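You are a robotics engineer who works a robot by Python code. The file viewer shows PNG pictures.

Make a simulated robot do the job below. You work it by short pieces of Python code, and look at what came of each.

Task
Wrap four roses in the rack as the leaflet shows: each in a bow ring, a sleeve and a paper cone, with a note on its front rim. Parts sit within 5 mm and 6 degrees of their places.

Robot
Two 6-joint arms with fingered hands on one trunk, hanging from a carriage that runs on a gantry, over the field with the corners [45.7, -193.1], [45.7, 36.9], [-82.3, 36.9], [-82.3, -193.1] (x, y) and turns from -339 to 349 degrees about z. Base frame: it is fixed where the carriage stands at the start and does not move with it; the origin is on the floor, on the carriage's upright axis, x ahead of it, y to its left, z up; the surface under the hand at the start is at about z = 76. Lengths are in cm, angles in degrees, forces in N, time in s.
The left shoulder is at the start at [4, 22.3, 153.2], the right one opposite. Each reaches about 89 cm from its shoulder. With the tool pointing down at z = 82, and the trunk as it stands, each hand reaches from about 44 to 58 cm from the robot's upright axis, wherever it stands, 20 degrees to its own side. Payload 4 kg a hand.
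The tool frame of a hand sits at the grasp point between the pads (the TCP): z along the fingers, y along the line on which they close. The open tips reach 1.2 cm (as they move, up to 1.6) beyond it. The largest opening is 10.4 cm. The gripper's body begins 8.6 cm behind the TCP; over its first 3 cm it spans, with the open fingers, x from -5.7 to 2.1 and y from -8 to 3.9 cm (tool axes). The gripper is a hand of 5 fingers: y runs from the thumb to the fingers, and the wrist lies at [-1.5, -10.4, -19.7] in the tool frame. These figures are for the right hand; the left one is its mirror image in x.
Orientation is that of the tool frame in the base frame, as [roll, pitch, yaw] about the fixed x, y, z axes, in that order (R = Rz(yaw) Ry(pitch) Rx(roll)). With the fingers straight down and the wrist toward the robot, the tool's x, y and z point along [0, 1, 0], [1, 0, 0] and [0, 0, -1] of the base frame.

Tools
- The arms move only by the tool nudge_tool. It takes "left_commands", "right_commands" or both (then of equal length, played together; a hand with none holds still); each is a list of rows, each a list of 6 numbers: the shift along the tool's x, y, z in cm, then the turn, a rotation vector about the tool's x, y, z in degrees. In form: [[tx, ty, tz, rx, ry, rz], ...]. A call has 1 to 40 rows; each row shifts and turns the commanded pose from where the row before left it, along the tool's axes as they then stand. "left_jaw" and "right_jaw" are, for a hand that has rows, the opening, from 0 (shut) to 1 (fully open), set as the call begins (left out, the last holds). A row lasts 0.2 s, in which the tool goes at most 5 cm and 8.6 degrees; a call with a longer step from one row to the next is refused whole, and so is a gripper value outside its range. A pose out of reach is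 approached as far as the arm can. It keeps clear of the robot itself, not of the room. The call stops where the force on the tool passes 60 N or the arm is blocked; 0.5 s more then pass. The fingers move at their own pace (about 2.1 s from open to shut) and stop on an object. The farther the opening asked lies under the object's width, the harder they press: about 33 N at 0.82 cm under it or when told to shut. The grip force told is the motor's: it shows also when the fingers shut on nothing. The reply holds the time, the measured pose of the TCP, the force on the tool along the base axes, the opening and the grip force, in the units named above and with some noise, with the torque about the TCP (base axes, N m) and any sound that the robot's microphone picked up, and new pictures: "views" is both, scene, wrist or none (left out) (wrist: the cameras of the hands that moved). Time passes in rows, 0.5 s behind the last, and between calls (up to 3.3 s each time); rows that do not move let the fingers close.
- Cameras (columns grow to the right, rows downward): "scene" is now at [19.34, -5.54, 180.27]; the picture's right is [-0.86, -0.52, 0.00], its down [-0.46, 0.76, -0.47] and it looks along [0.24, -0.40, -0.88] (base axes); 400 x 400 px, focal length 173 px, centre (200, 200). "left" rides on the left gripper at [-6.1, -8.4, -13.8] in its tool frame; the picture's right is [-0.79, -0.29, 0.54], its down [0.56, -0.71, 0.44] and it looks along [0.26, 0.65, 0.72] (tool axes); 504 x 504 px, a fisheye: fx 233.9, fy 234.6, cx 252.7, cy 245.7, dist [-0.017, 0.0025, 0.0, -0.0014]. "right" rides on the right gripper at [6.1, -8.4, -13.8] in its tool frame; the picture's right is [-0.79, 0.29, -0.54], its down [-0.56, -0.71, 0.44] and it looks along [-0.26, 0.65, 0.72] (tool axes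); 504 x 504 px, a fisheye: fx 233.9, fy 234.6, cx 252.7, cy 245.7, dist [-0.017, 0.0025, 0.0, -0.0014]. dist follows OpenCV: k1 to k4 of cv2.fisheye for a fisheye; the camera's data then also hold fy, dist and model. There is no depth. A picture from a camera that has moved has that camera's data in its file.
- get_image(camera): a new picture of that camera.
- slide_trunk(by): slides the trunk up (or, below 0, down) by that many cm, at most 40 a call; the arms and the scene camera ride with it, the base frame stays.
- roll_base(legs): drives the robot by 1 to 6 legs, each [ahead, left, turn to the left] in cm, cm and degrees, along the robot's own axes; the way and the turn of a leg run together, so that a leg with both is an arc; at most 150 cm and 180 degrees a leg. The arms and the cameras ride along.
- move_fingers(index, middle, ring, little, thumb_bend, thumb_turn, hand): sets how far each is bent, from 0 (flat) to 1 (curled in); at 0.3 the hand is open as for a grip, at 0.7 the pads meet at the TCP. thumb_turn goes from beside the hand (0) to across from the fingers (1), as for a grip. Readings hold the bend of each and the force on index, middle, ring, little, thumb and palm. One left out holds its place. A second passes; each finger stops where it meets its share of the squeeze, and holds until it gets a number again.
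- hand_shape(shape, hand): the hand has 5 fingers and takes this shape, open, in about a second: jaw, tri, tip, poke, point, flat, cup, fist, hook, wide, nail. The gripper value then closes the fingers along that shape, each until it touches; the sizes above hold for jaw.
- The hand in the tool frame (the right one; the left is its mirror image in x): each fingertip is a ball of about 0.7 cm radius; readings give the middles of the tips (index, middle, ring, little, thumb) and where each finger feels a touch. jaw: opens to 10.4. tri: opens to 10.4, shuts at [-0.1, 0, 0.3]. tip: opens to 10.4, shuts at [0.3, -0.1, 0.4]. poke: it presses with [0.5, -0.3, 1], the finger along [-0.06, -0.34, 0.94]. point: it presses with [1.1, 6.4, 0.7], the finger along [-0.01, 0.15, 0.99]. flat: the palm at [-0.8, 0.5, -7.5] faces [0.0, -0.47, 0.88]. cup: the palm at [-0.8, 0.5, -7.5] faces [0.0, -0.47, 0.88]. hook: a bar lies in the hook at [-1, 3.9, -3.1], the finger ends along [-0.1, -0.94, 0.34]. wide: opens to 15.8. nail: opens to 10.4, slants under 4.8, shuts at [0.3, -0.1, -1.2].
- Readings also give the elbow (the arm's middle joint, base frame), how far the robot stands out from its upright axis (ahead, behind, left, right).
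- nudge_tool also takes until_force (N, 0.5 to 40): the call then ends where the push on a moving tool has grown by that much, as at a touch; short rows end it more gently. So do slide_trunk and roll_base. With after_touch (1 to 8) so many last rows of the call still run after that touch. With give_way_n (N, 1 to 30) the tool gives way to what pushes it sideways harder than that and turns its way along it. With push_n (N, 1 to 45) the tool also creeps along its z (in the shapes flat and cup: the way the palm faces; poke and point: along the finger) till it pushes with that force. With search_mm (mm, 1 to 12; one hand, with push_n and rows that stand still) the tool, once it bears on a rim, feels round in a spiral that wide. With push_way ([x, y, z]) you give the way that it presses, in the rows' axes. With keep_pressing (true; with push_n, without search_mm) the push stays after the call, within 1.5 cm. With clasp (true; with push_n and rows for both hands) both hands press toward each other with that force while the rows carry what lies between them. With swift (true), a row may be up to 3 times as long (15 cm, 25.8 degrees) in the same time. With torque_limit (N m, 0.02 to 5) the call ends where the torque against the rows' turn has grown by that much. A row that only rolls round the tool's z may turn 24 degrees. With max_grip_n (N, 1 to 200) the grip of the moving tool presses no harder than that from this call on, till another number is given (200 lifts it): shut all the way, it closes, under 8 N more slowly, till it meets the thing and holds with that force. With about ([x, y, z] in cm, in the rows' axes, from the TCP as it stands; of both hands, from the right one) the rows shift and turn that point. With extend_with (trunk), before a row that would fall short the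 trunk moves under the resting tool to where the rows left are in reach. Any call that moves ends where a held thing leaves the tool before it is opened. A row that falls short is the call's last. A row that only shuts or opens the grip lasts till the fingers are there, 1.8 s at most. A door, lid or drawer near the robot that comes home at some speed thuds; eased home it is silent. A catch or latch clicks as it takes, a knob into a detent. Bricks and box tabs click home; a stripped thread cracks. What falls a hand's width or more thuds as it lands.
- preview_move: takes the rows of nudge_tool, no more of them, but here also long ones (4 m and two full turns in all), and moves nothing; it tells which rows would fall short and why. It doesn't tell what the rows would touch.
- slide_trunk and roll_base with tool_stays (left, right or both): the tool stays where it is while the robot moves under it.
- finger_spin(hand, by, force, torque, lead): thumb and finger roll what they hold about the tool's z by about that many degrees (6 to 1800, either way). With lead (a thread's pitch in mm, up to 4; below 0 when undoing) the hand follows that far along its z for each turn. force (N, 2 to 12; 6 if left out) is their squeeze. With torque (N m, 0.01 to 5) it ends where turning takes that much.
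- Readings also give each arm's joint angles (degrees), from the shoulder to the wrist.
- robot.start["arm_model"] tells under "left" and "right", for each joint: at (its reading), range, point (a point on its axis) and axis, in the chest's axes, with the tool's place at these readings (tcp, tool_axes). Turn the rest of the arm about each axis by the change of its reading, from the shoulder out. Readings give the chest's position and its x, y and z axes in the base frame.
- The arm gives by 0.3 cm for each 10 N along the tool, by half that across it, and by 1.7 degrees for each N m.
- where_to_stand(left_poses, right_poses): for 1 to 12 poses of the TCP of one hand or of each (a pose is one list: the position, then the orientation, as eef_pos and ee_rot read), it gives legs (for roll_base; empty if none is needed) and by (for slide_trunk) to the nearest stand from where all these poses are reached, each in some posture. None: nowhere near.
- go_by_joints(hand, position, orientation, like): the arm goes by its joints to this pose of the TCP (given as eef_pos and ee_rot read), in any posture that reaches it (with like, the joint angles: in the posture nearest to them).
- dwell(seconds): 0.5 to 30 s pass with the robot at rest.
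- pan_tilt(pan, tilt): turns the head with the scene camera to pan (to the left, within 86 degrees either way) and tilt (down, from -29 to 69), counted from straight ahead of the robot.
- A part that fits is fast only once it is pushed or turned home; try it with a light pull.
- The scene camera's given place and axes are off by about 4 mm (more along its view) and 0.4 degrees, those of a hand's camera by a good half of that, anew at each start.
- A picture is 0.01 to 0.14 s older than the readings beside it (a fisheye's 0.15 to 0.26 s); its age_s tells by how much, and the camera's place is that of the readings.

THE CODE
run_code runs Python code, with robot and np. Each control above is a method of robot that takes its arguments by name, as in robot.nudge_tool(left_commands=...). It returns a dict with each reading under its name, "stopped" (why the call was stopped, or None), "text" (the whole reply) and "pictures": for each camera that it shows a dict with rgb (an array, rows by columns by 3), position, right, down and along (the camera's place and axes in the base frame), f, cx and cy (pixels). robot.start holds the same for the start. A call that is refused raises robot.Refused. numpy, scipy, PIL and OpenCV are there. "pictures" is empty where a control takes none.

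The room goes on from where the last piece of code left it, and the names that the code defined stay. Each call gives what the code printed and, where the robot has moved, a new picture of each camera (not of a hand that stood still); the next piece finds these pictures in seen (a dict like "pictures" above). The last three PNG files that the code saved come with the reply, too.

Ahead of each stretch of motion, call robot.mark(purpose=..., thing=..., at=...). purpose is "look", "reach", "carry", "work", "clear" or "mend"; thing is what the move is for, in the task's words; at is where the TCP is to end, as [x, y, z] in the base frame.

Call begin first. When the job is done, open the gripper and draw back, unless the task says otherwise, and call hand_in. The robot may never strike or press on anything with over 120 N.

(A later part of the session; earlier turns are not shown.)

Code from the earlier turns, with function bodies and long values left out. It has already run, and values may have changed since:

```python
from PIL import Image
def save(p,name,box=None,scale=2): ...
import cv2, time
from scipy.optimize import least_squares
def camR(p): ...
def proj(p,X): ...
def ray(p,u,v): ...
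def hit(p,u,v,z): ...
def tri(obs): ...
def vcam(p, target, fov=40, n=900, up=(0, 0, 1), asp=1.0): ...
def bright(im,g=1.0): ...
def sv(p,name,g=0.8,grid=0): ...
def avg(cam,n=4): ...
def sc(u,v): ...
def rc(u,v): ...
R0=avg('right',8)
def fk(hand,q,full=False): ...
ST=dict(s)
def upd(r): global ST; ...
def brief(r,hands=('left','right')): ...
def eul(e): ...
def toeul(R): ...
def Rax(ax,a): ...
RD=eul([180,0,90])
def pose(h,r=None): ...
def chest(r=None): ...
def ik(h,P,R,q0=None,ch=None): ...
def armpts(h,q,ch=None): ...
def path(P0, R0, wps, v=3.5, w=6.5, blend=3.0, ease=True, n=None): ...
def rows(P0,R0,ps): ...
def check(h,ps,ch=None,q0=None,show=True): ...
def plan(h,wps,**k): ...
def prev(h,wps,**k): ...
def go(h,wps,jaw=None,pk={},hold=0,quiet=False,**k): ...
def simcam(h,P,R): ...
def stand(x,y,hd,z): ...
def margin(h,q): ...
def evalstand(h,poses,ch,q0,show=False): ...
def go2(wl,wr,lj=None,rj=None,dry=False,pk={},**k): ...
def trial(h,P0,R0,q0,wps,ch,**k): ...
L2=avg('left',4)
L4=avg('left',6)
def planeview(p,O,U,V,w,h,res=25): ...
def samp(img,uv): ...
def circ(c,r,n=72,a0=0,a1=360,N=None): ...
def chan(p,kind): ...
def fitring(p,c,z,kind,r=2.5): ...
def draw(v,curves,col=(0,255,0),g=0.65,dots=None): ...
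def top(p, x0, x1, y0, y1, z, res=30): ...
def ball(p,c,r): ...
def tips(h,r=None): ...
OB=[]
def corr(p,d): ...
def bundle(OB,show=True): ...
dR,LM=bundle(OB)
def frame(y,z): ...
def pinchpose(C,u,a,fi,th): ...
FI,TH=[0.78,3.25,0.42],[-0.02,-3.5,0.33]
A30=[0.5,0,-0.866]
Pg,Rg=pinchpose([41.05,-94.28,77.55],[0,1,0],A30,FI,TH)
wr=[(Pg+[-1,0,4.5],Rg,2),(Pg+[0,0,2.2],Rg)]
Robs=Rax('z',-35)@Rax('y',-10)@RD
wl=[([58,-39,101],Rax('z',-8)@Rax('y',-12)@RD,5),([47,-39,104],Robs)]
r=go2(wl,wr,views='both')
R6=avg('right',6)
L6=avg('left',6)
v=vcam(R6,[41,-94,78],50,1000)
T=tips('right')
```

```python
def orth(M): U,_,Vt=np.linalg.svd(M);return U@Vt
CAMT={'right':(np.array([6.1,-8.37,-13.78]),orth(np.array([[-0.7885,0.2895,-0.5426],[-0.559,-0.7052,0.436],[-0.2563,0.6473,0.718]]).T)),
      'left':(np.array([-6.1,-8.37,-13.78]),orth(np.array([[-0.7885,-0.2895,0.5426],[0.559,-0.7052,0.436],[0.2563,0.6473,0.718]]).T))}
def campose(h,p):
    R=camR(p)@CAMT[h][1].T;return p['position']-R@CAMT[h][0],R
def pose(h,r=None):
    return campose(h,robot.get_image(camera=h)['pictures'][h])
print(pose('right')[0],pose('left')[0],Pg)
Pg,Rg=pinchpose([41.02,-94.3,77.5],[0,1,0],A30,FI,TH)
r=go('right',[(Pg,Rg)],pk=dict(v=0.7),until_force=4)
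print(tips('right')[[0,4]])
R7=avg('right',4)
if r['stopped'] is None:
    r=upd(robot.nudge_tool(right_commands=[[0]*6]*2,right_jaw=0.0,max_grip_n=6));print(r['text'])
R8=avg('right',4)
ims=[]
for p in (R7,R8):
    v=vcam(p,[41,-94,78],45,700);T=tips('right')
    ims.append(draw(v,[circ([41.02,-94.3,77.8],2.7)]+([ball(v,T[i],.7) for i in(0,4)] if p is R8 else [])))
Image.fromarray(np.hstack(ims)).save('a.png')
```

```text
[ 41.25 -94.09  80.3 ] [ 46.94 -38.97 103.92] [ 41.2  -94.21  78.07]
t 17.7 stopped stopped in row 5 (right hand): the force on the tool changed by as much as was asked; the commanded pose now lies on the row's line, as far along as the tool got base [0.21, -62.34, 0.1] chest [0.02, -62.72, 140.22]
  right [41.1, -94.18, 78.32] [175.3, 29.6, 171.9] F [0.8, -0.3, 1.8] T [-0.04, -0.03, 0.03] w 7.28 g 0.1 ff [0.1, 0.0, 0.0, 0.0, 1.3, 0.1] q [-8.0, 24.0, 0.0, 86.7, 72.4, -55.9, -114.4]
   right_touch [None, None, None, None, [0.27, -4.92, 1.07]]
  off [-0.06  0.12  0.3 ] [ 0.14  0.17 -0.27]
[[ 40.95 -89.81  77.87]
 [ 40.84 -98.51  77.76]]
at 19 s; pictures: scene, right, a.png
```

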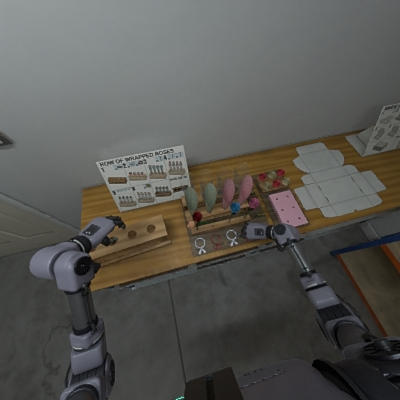

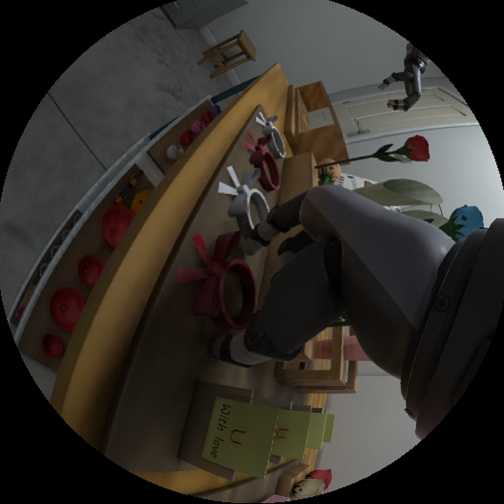

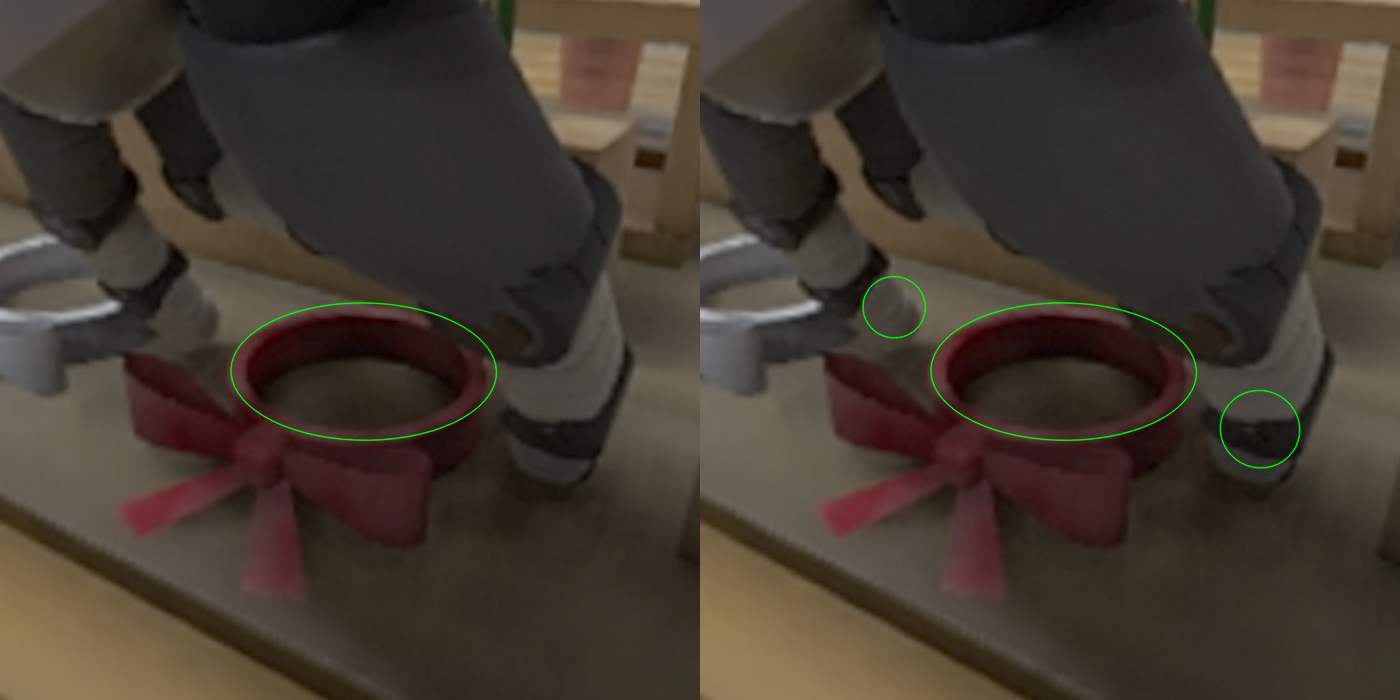

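```python
Pg,Rg=pinchpose([41.02,-94.3,77.8],[0,1,-0.015],A30,FI,TH)
print(Pg,pose('right')[0])
robot.mark(purpose='reach',thing='red bow ring',at=Pg.round(1).tolist())
P,R=pose('right')
r=upd(robot.nudge_tool(right_commands=rows(P,R,[(Pg,Rg)])+[[0]*6]*3,right_jaw=0.0,max_grip_n=6));brief(r,('right',));print(r['right_fingertips'],tips('right')[[0,4]])
R8=avg('right',4)
v=vcam(R8,[41,-94,78],45,900);T=tips('right')
Image.fromarray(draw(v,[circ([41.02,-94.3,77.8],2.7)]+[ball(v,T[i],.7) for i in(0,4)])).save('a.png')
```

```text
[ 41.17 -94.22  78.32] [ 41.14 -94.12  78.35]
t 20.0 stopped None base [0.21, -62.34, 0.1] chest [0.02, -62.71, 140.22]
  right [41.16, -94.21, 78.34] [176.4, 29.8, 173.0] F [1.0, 0.1, 2.3] T [0.1, 0.0, 0.01] w 5.4 g 0.0 ff [2.3, 0.1, 0.0, 0.0, 0.1, 0.0] q [-8.1, 23.9, 0.0, 87.0, 71.4, -56.1, -114.7]
   left_mean force [-0.28, -0.09, 0.11]
   right_mean force [-0.4, 0.8, 1.89]
   right_touch [[1.18, 3.41, 1.23], None, None, None, None]
[[0.84, 3.23, 0.43], [-0.99, -0.32, -4.72], [-2.61, -0.73, -5.5], [-4.24, -0.96, -6.21], [-0.05, -3.38, 0.29]] [[ 40.9  -90.96  77.83]
 [ 41.01 -97.63  78.01]]
at 22 s; pictures: scene, right, a.png
```

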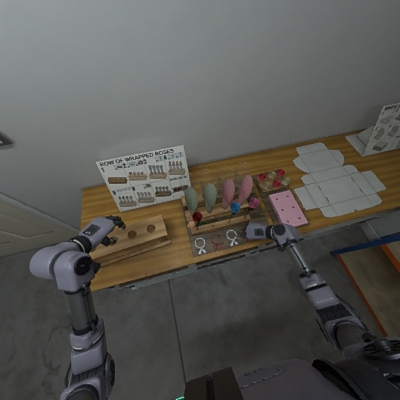

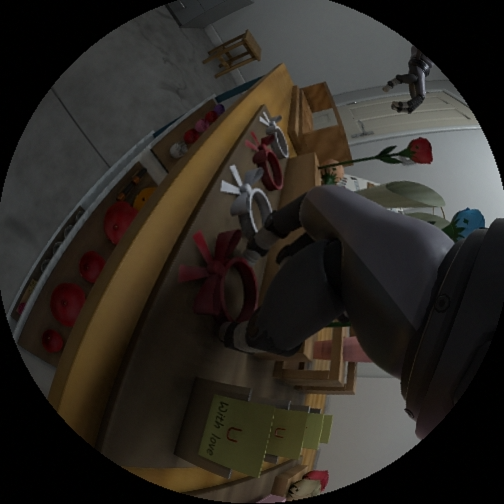

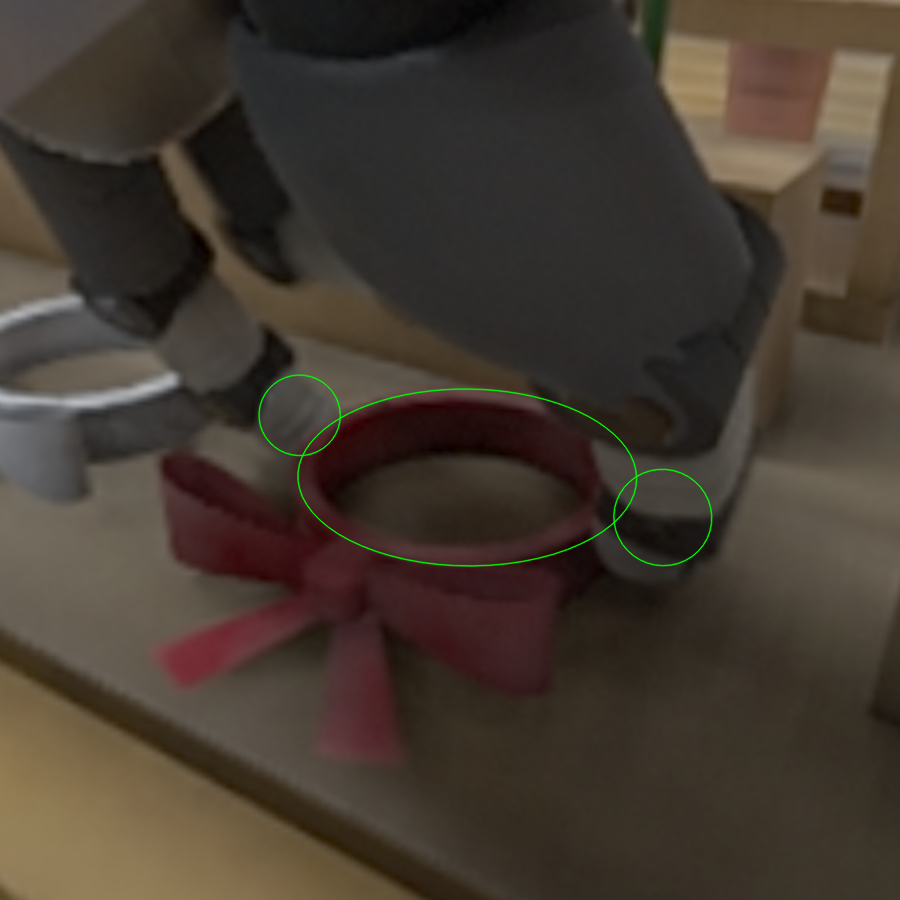

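```python
P,R=pose('right')
r=upd(robot.nudge_tool(right_commands=rows(P,R,[(P+[0,0,0.1],R)])+[[0]*6]*3,right_jaw=0.0,max_grip_n=6));brief(r,('right',));print(r['right_fingertips'],tips('right')[[0,4]])
R8=avg('right',4)
v=vcam(R8,[41,-94,78],45,900);T=tips('right')
Image.fromarray(draw(v,[circ([41.02,-94.3,77.8],2.7)]+[ball(v,T[i],.7) for i in(0,4)])).save('a.png')
```

```text
t 27.0 stopped None base [0.21, -62.34, 0.1] chest [0.01, -62.72, 140.22]
  right [41.12, -94.24, 78.39] [176.5, 29.9, 173.2] F [-0.3, 0.4, 0.2] T [-0.02, -0.06, 0.01] w 4.61 g 6.6 ff [5.8, 0.1, 0.0, 0.0, 6.0, 0.0] q [-8.2, 23.9, 0.0, 87.3, 71.1, -56.1, -114.5]
   left_mean force [0.19, -0.11, -0.07]
   right_mean force [0.18, 0.04, -0.07]
   right_touch [[0.75, 2.3, 0.38], None, None, None, [0.11, -2.6, 0.34]]
[[0.84, 2.87, 0.36], [-0.99, -0.22, -5.75], [-2.79, -0.55, -6.62], [-4.29, -0.73, -7.01], [0.05, -3.29, 0.29]] [[ 40.84 -91.37  77.92]
 [ 40.93 -97.58  78.04]]
at 27 s; pictures: scene, a.png
```

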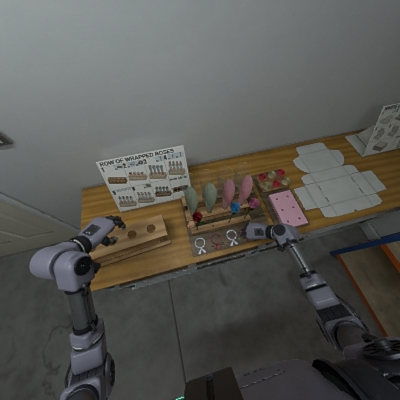

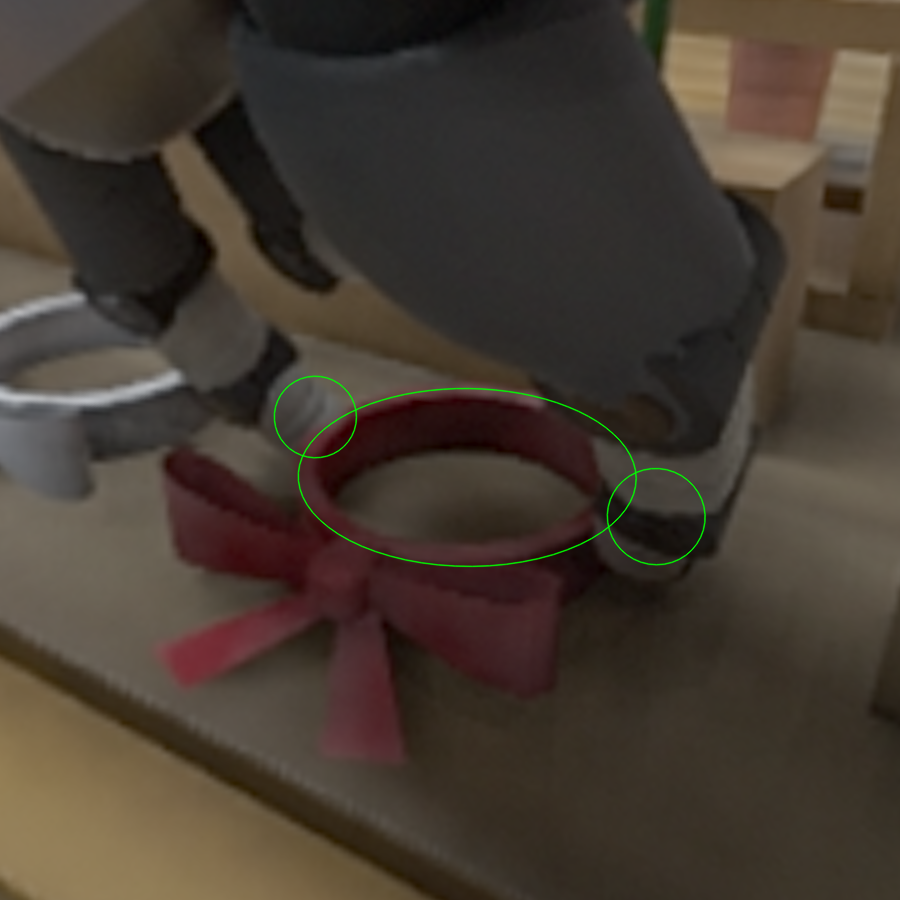

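```python
P,R=pose('right');RG0=R.copy();PG0=P.copy()
robot.mark(purpose='carry',thing='red bow ring',at=[49.2,-20.7,89.5])
wr=[(P+[0,0,2.5],R,1.0),([38,-91,88],R,5),([39,-73,95],R)]
ps=prev('right',wr)
r=go('right',wr)
R9=avg('right',4);print(r['right_touch'],r['right_fingertips'])
P,R=pose('right')
v=vcam(R9,P,45,900)
M=R@RG0.T
Image.fromarray(draw(v,[(circ([41.02,-94.3,77.8],2.7)-PG0)@M.T+P])).save('a.png')
```

```text
right 11 rows; err 0.0 qmin [ -19.  -19.    0.   91.   23.  -86. -112.] qmax [ -9.  27.   0. 126.  70. -56. -90.] maxstep 9.2 end [-13. -19.   0. 126.  23. -86. -99.]
  preview: right hand would fall short: row 10, 11 (row 10: the arm would meet the robot's body; short by 1.8 cm and 0.0 degrees; another posture of the arm reaches the last pose; with extend_with the robot looks for a place from which the rows are in reach)
right fingertips at the last pose, as now bent (base frame): [[38.8, -70.0, 94.3], [37.0, -73.2, 100.4], [38.0, -73.7, 101.9], [39.2, -74.1, 103.1], [38.9, -76.1, 94.5]]
t 29.4 stopped None base [0.21, -62.34, 0.1] chest [0.01, -62.75, 140.22]
  right [38.9, -75.74, 93.96] [176.6, 29.9, 173.1] F [0.3, -0.4, 0.2] T [0.04, -0.01, 0.02] w 4.54 g 6.0 ff [5.7, 0.0, 0.0, 0.1, 5.8, 0.0] q [-14.3, -11.0, 0.0, 125.9, 29.3, -83.1, -95.8]
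   right_touch [[0.8, 2.37, 0.42], None, None, None, [0.04, -2.62, 0.4]]
  off [-0.09 -2.64 -1.05] [-0.13 -0.06  0.01]
[[0.8, 2.37, 0.42], None, None, None, [0.04, -2.62, 0.4]] [[0.84, 2.87, 0.36], [-0.99, -0.22, -5.75], [-2.79, -0.55, -6.62], [-4.29, -0.73, -7.01], [0.08, -3.12, 0.22]]
at 29 s; pictures: scene, right, a.png
```

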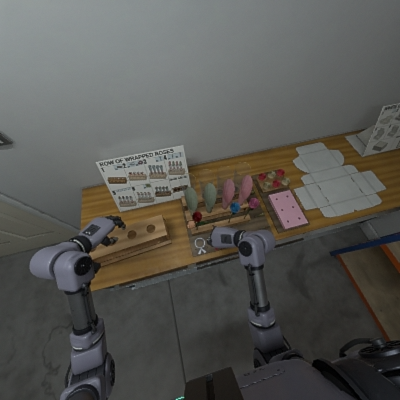

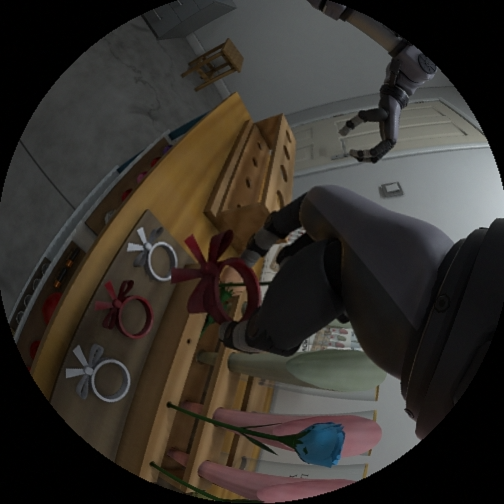

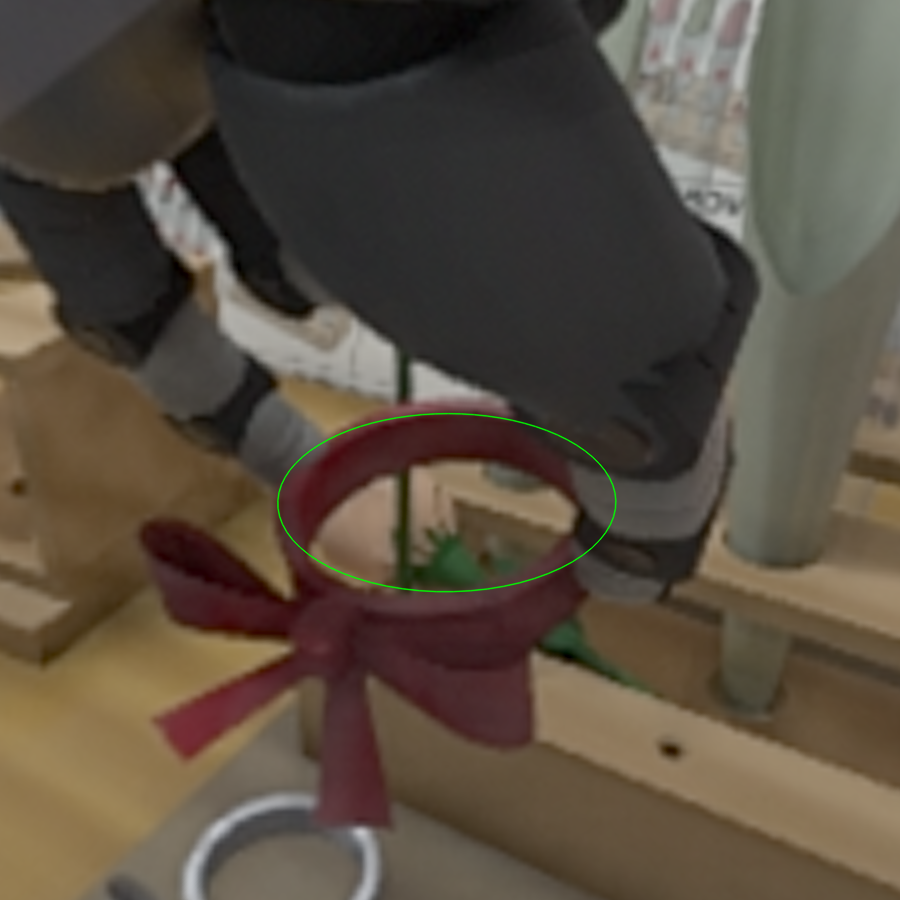

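```python
print(robot.preview_move(right_commands=[[0]*6])['text']);print(tips('right')[[0,4]])
ims=[]
for p in (R0,L2,L4,L6):
    im=top(p,42,59,-56,-12,88.5,22);ims.append(im)
sv(np.vstack(ims),'a.png',g=0.7)
v=vcam(R9,[50,-35,86],45,900);sv(v,'b.png',g=0.7,grid=100)
```

```text
every row is in reach
right fingertips at the last pose, as now bent (base frame): [[38.7, -72.7, 93.3], [36.8, -75.9, 99.4], [37.9, -76.4, 100.9], [39.0, -76.8, 102.1], [38.7, -78.8, 93.4]]
[[ 38.62 -72.7   93.37]
 [ 38.67 -78.73  93.56]]
at 29 s; pictures: scene, a.png, b.png
```

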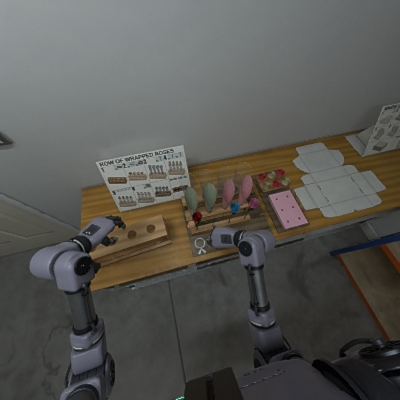

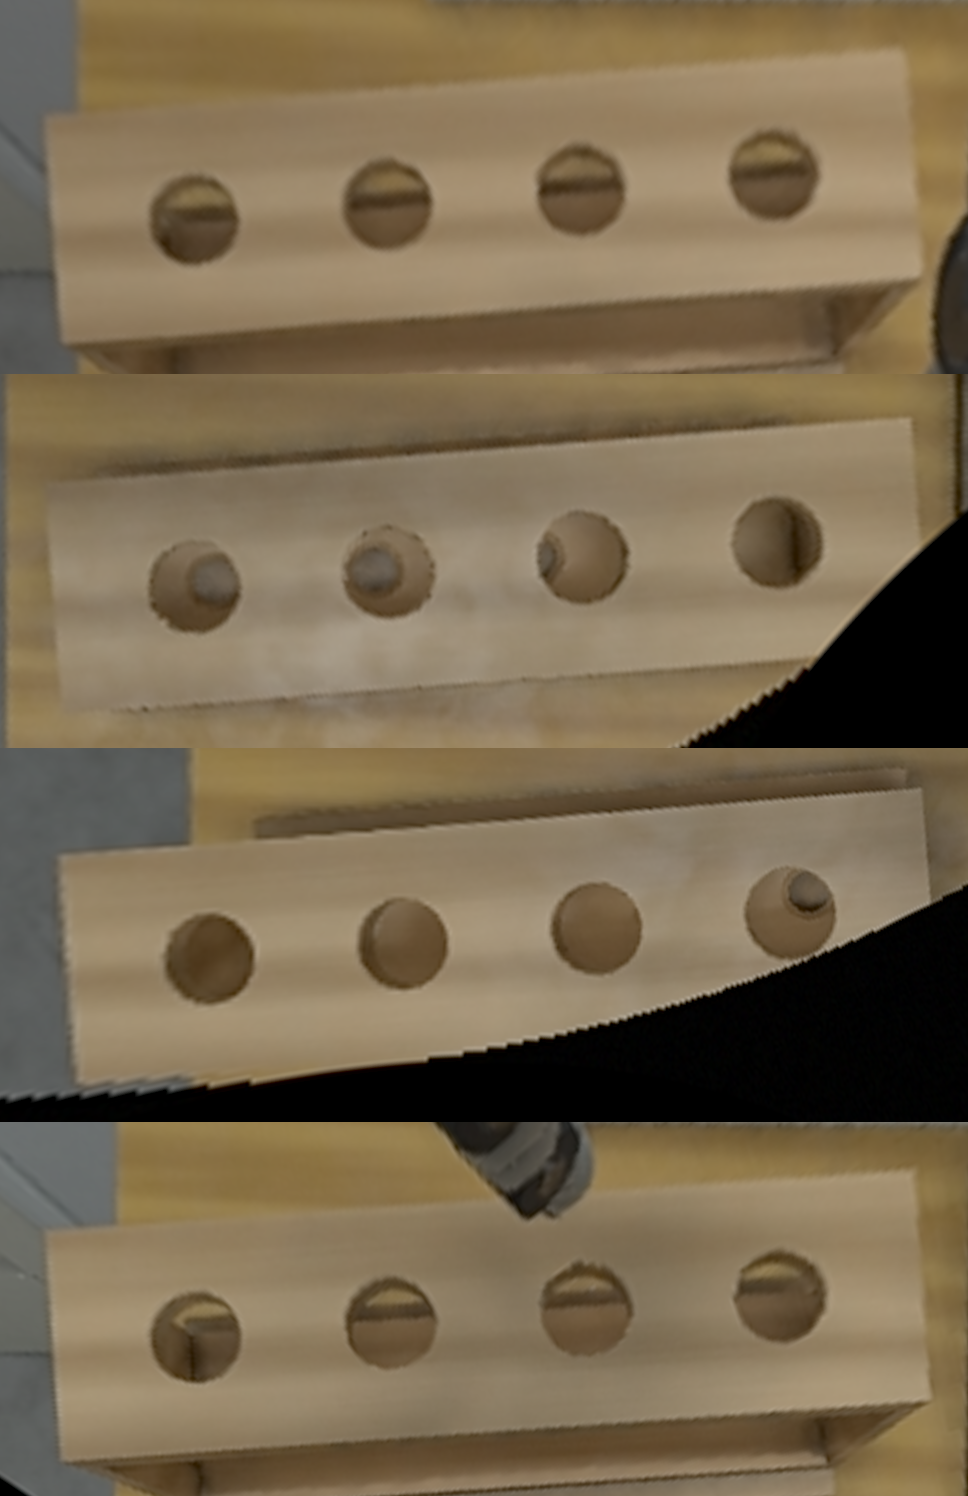

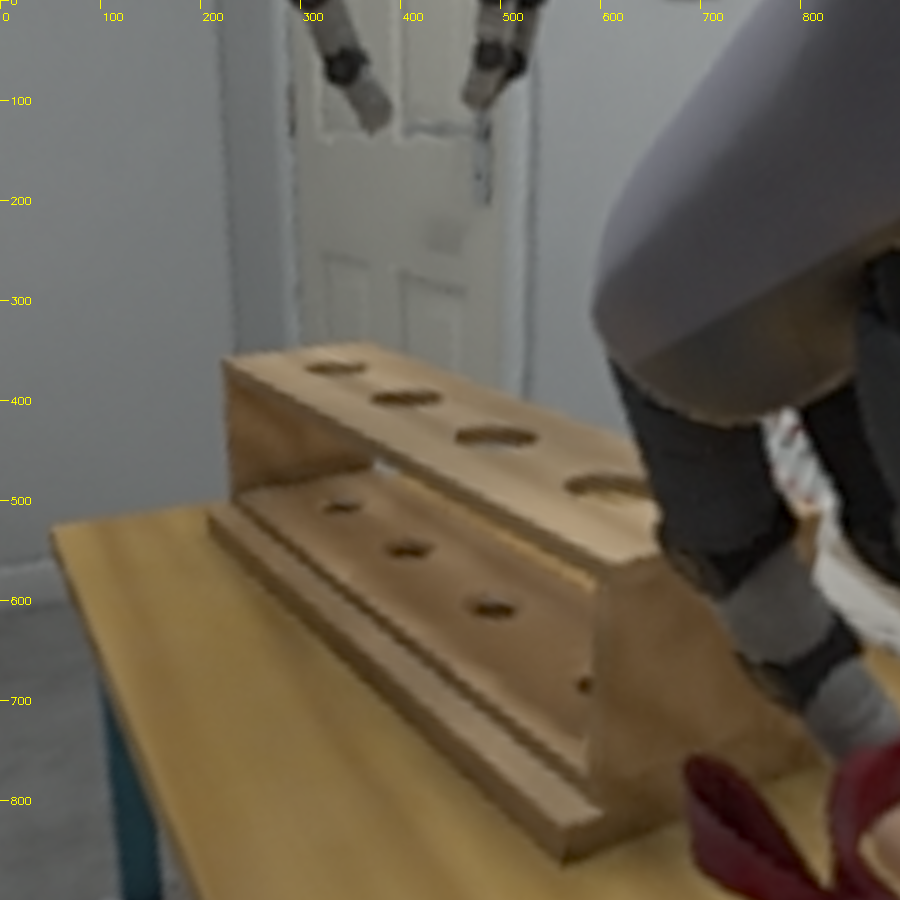

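```python
OBS=[('right',)+o for o in OB]
def addtop(cam,p,name,u,v,x1,y1,z,res,w=1.0): OBS.append((cam,name,p,proj(p,[x1-v/res,y1-u/res,z]),w))
def addv(cam,p,vc,name,u,v,w=1.0): OBS.append((cam,name,p,proj(p,p['position']+30*ray(vc,u,v)),w))
D=[('right',R0,0,dict(h1=(194,219),h2=(388,203),h3=(581,189),h4=(774,174),BL=(46,117),BR=(906,50),FR=(921,277),FL=(64,345))),
('left',L2,374,dict(h1=(195,586),h2=(389,572),h3=(583,557),h4=(778,542),BL=(47,483),BR=(910,419))),
('left',L4,748,dict(h1=(209,958),h2=(403,943),h3=(596,928),h4=(790,913),BL=(59,856),BR=(921,788))),
('left',L6,1122,dict(h1=(196,1337),h2=(391,1323),h3=(586,1308),h4=(780,1295),BL=(46,1232),BR=(915,1169),FR=(931,1400),FL=(63,1462)))]
for cam,p,o,d in D:
    for n,(u,v) in d.items(): addtop(cam,p,n,u,v-o,59,-12,88.5,22)
vv=vcam(R9,[50,-35,86],45,900)
for n,(u,v) in dict(h1=(337,369),h2=(405,398),h3=(496,437),FL=(224,359),FR=(598,563)).items(): addv('right',R9,vv,n,u,v,0.7)
for cam,p,L in (('right',R6,['w1','w2','r2']),('right',R9,['w1','r1','w2']),('left',L6,['w1','w2'])):
    for n in L:
        x=fitring(p,LM[n][:2],78.1,n[0],2.45);print(cam,n,x);OBS.append((cam,n,p,proj(p,[x[0],x[1],78.1]),0.8 if n[0]=='w' else 0.5))
def bundle(OBS,pri={},show=True):
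    names=sorted(set(o[1] for o in OBS));X0=[tri([(o[2],*o[3]) for o in OBS if o[1]==n])[0] for n in names]
    ci={'right':0,'left':6,'scene':12}
    def f(x):
        X=dict(zip(names,x[18:].reshape(-1,3)))
        return np.concatenate([(proj(corr(p,x[ci[c]:ci[c]+6]),X[n])-uv)*w/0.35 for c,n,p,uv,w in OBS]+[x[:12]/0.15,x[12:18]/0.3]+[[(X[n][2]-z)/sd] for n,(z,sd) in pri.items()])
    o=least_squares(f,np.r_[np.zeros(18),np.ravel(X0)])
    sd=np.sqrt(np.diag(np.linalg.inv(o.jac.T@o.jac)))
    if show:
        for c,i in ci.items():print(c,o.x[i:i+6],'sd',sd[i:i+6])
        print('rms',np.sqrt(np.mean(o.fun**2)))
        for n,X,e in zip(names,o.x[18:].reshape(-1,3),sd[18:].reshape(-1,3)):print(n,X,e)
    return {c:o.x[i:i+6] for c,i in ci.items()},dict(zip(names,o.x[18:].reshape(-1,3)))
DM,LM=bundle(OBS)
```

```text
right w1 [ 40.61 -69.91   2.37]
right w2 [ 40.47 -86.3    2.33]
right r2 [ 40.66 -94.51   2.47]
right w1 [ 40.93 -69.13   2.41]
right r1 [ 40.89 -77.55   2.42]
right w2 [ 40.79 -86.02   2.41]
left w1 [ 40.89 -68.89   2.45]
left w2 [ 40.63 -85.95   2.41]
right [ 0.43 -0.01  0.02 -0.16 -0.01  0.02] sd [0.08 0.06 0.07 0.08 0.07 0.05]
left [-0.03 -0.07  0.25  0.06  0.03 -0.2 ] sd [0.06 0.08 0.08 0.11 0.08 0.06]
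scene [ 0.  0.  0. -0. -0.  0.] sd [0.3 0.3 0.3 0.3 0.3 0.3]
rms 1.0604799519210377
BL [ 54.34 -14.07  87.94] [0.06 0.07 0.12]
BR [ 57.45 -53.94  87.9 ] [0.05 0.06 0.11]
FL [ 43.85 -14.69  87.84] [0.08 0.15 0.2 ]
FR [ 46.58 -54.5   88.28] [0.06 0.06 0.11]
h1 [ 49.63 -20.86  87.82] [0.05 0.05 0.11]
h2 [ 50.31 -29.84  87.82] [0.04 0.04 0.1 ]
h3 [ 51.01 -38.83  87.83] [0.04 0.04 0.1 ]
h4 [ 51.71 -47.84  87.78] [0.05 0.05 0.1 ]
r1 [ 41.11 -77.47  78.55] [0.11 0.11 0.22]
r2 [ 40.97 -94.4   78.42] [0.08 0.06 0.13]
w1 [ 41.28 -69.03  78.28] [0.04 0.05 0.09]
w2 [ 41.04 -85.98  78.33] [0.04 0.04 0.09]
at 29 s; pictures: none, as the robot has not moved
```

```python
def see(cam,n=5):
    p=avg(cam,n);q=corr(p,DM[cam]);q['raw']=p;return q
def cor(cam,p): q=corr(p,DM[cam]);q['raw']=p;return q
def safe(h,wps,**k):
    ps,rw=plan(h,wps,**k);Q,E=check(h,ps)
    t=robot.preview_move(**{h+'_commands':rw})['text']
    ok=t.startswith('every row')
    if not ok: print('  PREVIEW:',t[:400])
    return ok
def sgo(h,wps,pk={},**k):
    if not safe(h,wps,**pk): raise RuntimeError('not in reach')
    return go(h,wps,pk=pk,**k)
def drive(y,x=None,**k):
    bx,by,hd=ST['robot x, y, heading'];d=Rax('z',-hd)@np.array([0 if x is None else x-bx,y-by,0])
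    r=upd(robot.roll_base(legs=[[float(d[0]),float(d[1]),0]],**k));print('drive',r['robot x, y, heading'],r['stopped'],r['clock']);return r
YAW=4.41;RZ=Rax('z',YAW);ZR=87.85
H=[np.r_[LM['h%d'%i][:2],ZR] for i in (1,2,3,4)]
ring0=np.array([40.97,-94.4,76.9])
Pp=H[0]+RZ@(PG0-ring0);Rp=RZ@RG0;print(Pp)
r=drive(-4)
r=sgo('right',[(Pp+[-1.5,0,3.8],Rp,2),(Pp+[0,0,2.0],Rp)])
Ra=see('right');La=see('left')
P,R=pose('right');M=R@RG0.T
v=vcam(Ra,P+[0,0,-1],50,900)
Image.fromarray(draw(v,[(circ(ring0+[0,0,1.4],2.55)-PG0)@M.T+P,circ(H[0],2.07)])).save('a.png')
v=vcam(La,P+[0,0,-1],25,900)
Image.fromarray(draw(v,[(circ(ring0+[0,0,1.4],2.55)-PG0)@M.T+P,circ(H[0],2.07)])).save('b.png')
```

```text
[ 49.77 -20.76  89.45]
drive [-0.17, -5.49, 0.2] None 32.9
right 6 rows; err 0.0 qmin [-13.  -9.   0. 104.  31. -83. -96.] qmax [  4.   0.   0. 124.  40. -79. -93.] maxstep 5.5 end [  4.   0.   0. 104.  40. -79. -96.]
t 34.6 stopped None base [-0.17, -5.46, 0.2] chest [0.08, -4.89, 140.22]
  right [49.75, -20.57, 91.41] [176.5, 29.6, 177.4] F [0.1, 0.0, -0.1] T [0.01, -0.02, -0.01] w 4.54 g 6.1 ff [5.6, 0.1, 0.0, 0.1, 5.6, 0.0] q [4.1, -0.3, 0.0, 103.4, 39.8, -79.2, -96.0]
   right_touch [[0.75, 2.29, 0.34], None, None, None, [0.0, -2.58, 0.33]]
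  off [ 0.13  0.12 -0.09] [ 0.1   0.15 -0.18]
at 35 s; pictures: scene, right, left, a.png, b.png
```

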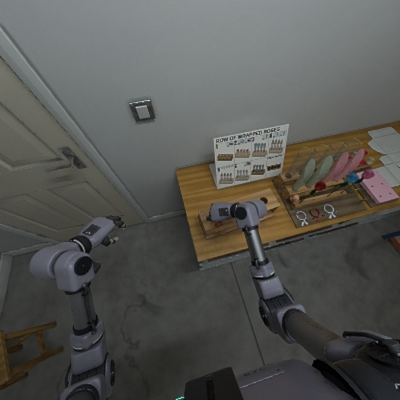

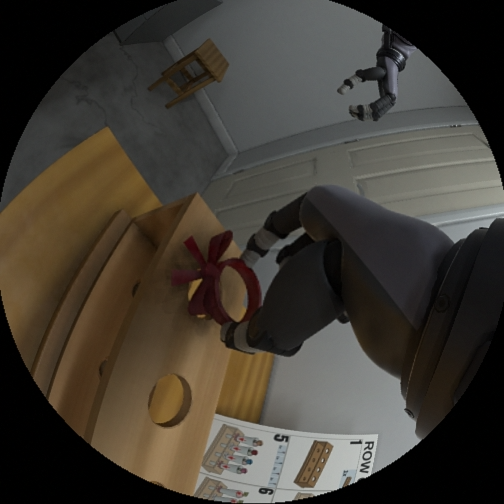

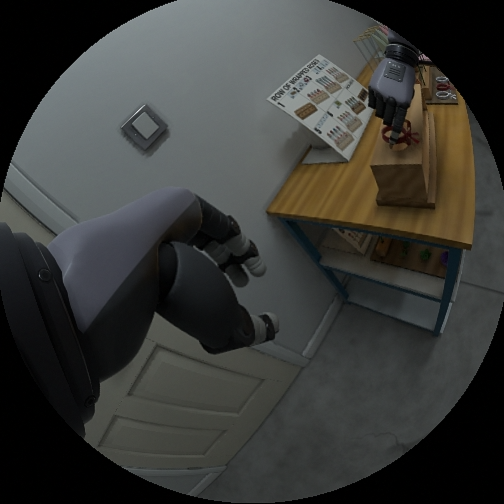

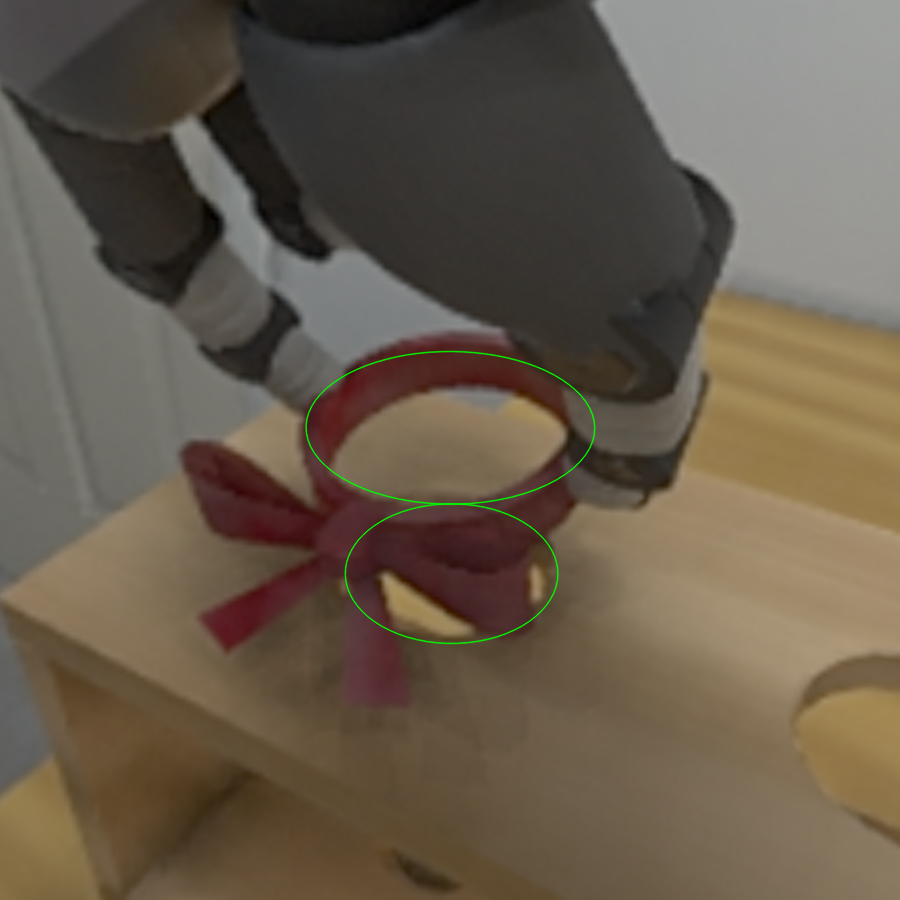

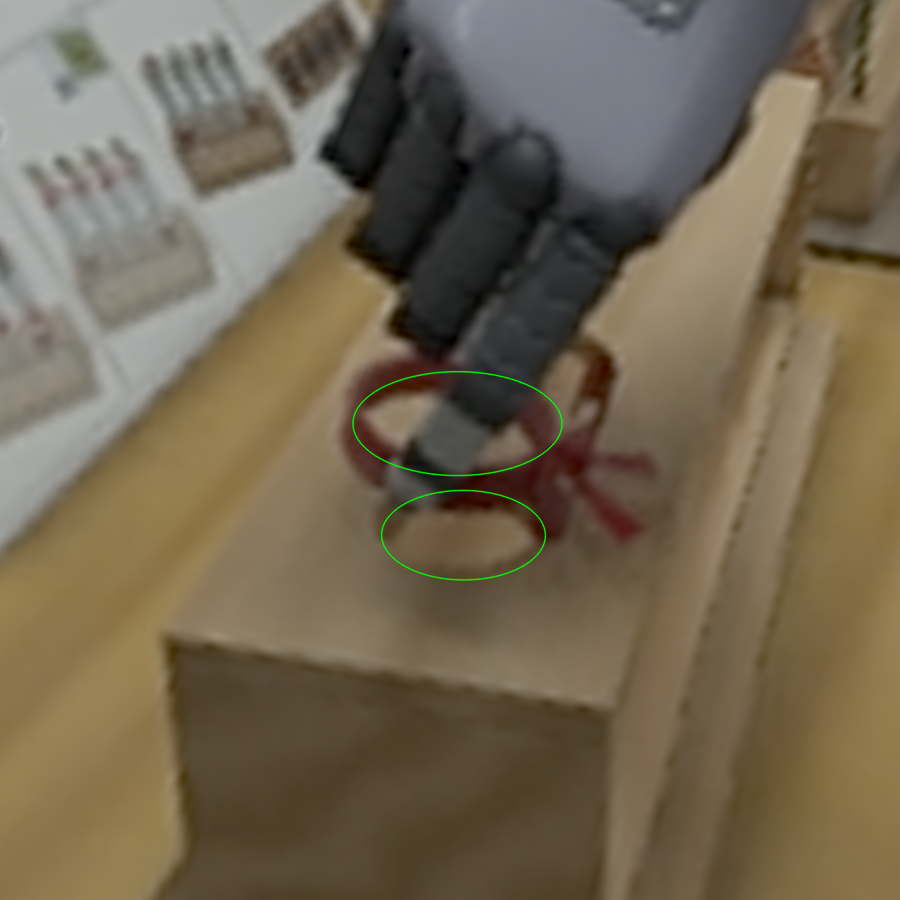

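```python
r=go('right',[(Pp+[-0.05,0,-0.35],Rp)],pk=dict(v=0.45),until_force=2.0)
Ra=see('right');La=see('left')
def ringview(p,h,z=ZR+1.4,res=50,w=7):
    c=np.array([h[0],h[1],z]);ex=RZ[:,0];ey=RZ[:,1]
    im=bright(planeview(p,c+ex*5+ey*w,-ey,-ex,2*w,12,res),0.55).copy()
    o=(int(w*res),int(5*res))
    for rr in (2.55,2.15): cv2.circle(im,o,int(rr*res),(0,255,0),1,cv2.LINE_AA)
    cv2.line(im,o,(o[0],o[1]+7*res),(0,255,0),1)
    for a in(-6,6): cv2.line(im,(int(o[0]+4*res*np.sin(np.radians(a))),o[1]+4*res),(int(o[0]+7*res*np.sin(np.radians(a))),o[1]+7*res),(255,255,0),1,cv2.LINE_AA)
    return im
Image.fromarray(np.hstack([ringview(Ra,H[0]),ringview(La,H[0])])).save('a.png')
v=vcam(Ra,H[0]+[0,0,1],45,900)
Image.fromarray(draw(v,[circ(H[0]+[0,0,1.4],2.55),circ(H[0],2.07)])).save('b.png')
```

```text
t 36.5 stopped stopped in row 7 (right hand): the force on the tool changed by as much as was asked; the commanded pose now lies on the row's line, as far along as the tool got base [-0.17, -5.45, 0.2] chest [0.1, -4.89, 140.22]
  right [49.84, -20.7, 89.62] [176.6, 30.2, 177.7] F [-0.5, 0.1, 1.6] T [0.02, 0.01, 0.0] w 4.55 g 6.0 ff [5.8, 0.0, 0.0, 0.0, 5.7, 0.0] q [3.7, 0.2, 0.0, 100.6, 40.8, -76.6, -98.7]
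   right_touch [[0.81, 2.37, 0.36], None, None, None, [0.18, -2.57, 0.31]]
  off [-0.02 -0.07  0.43] [-0.19 -0.22  0.16]
at 37 s; pictures: scene, right, a.png, b.png
```

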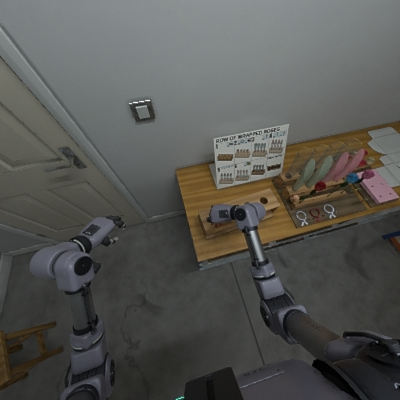

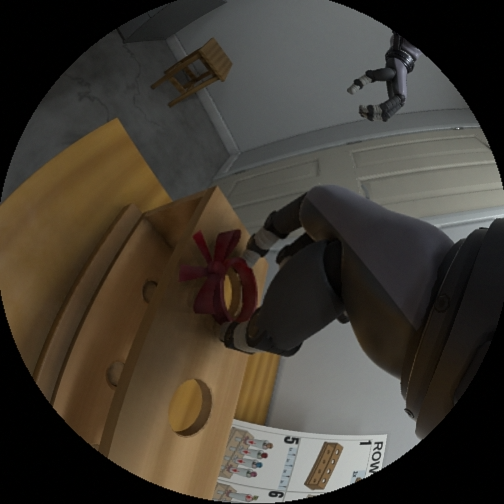

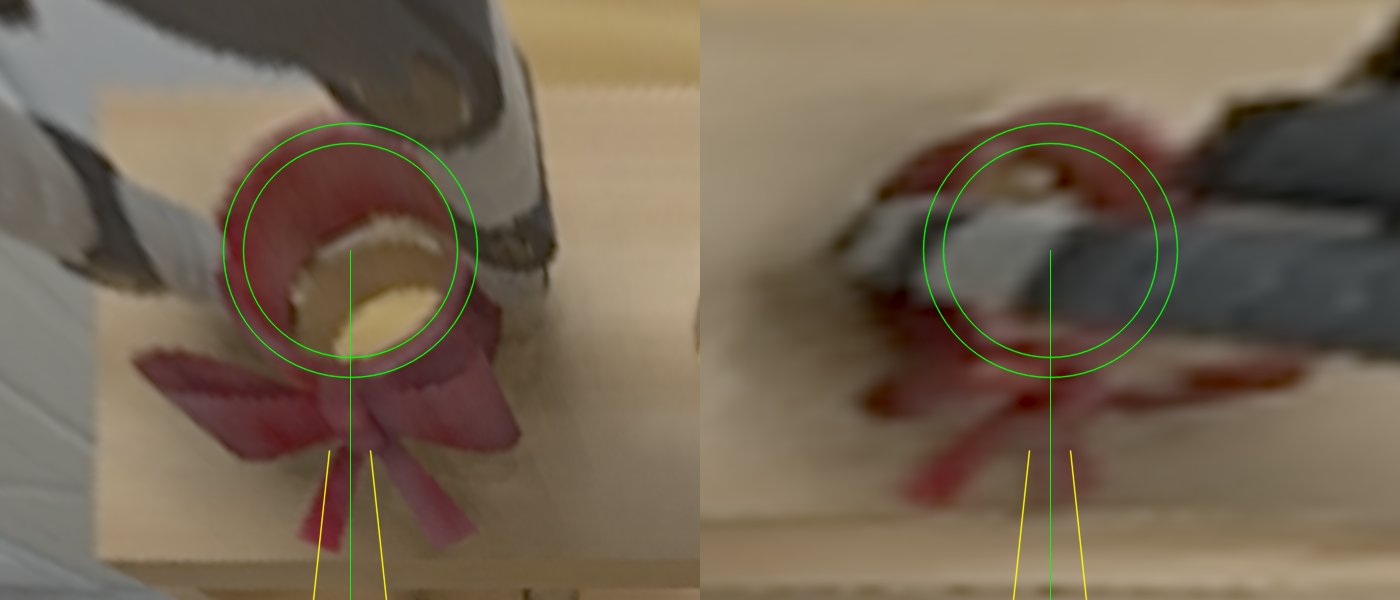

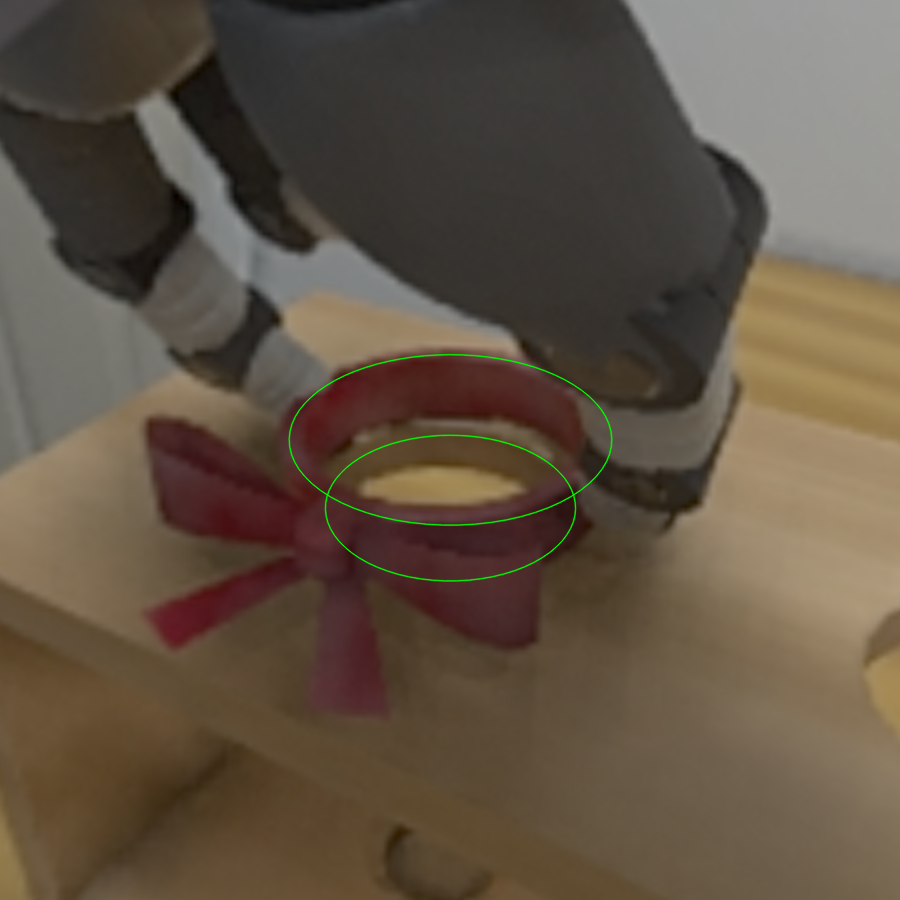

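```python
def release_to(h,jaw,wps,pk={},wait=1,**k):
    if not safe(h,wps,**pk): raise RuntimeError('not in reach')
    ps,rw=plan(h,wps,**pk)
    r=upd(robot.nudge_tool(**{h+'_commands':[[0]*6]*wait+rw,h+'_jaw':jaw},**k));brief(r,(h,));return r
Pg,Rg=pinchpose([41.04+0.1,-85.96+0.05,77.88],[0,1,-0.005],A30,FI,TH);print(Pg,PG0,toeul(Rg),toeul(RG0))
P,R=pose('right')
robot.mark(purpose='clear',thing='red bow ring',at=[39,-33,94])
r=release_to('right',0.66,[(P+[0,0,3],R,1.2),(P+[-5,-4,5],R,3),([39,-33,94],Rg)],wait=2)
Rb=see('right');Lb=see('left')
Image.fromarray(np.hstack([ringview(Rb,H[0]),ringview(Lb,H[0])])).save('a.png')
v=vcam(Rb,H[0]+[0,-4,1],45,900)
Image.fromarray(draw(v,[circ(H[0]+[0,0,1.4],2.55),circ(H[1],2.07)])).save('b.png')
```

```text
[ 41.29 -85.83  78.4 ] [ 41.12 -94.31  78.5 ] [175.69  29.72 172.38] [176.45  29.85 173.08]
right 8 rows; err 0.0 qmin [-20.   0.   0. 103.  40. -81. -97.] qmax [  4.  35.   0. 123.  63. -58. -82.] maxstep 7.9 end [-20.  35.   0. 123.  63. -58. -82.]
t 40.0 stopped None base [-0.17, -5.45, 0.2] chest [0.1, -4.88, 140.22]
  right [38.96, -32.75, 94.22] [175.7, 29.8, 172.5] F [0.3, 1.0, -0.2] T [-0.03, 0.01, -0.05] w 7.05 g 0.0 ff [0.0, 0.0, 0.0, 0.1, 0.0, 0.1] q [-19.7, 34.8, 0.0, 123.2, 63.3, -58.2, -82.3]
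at 40 s; pictures: scene, right, a.png, b.png
```

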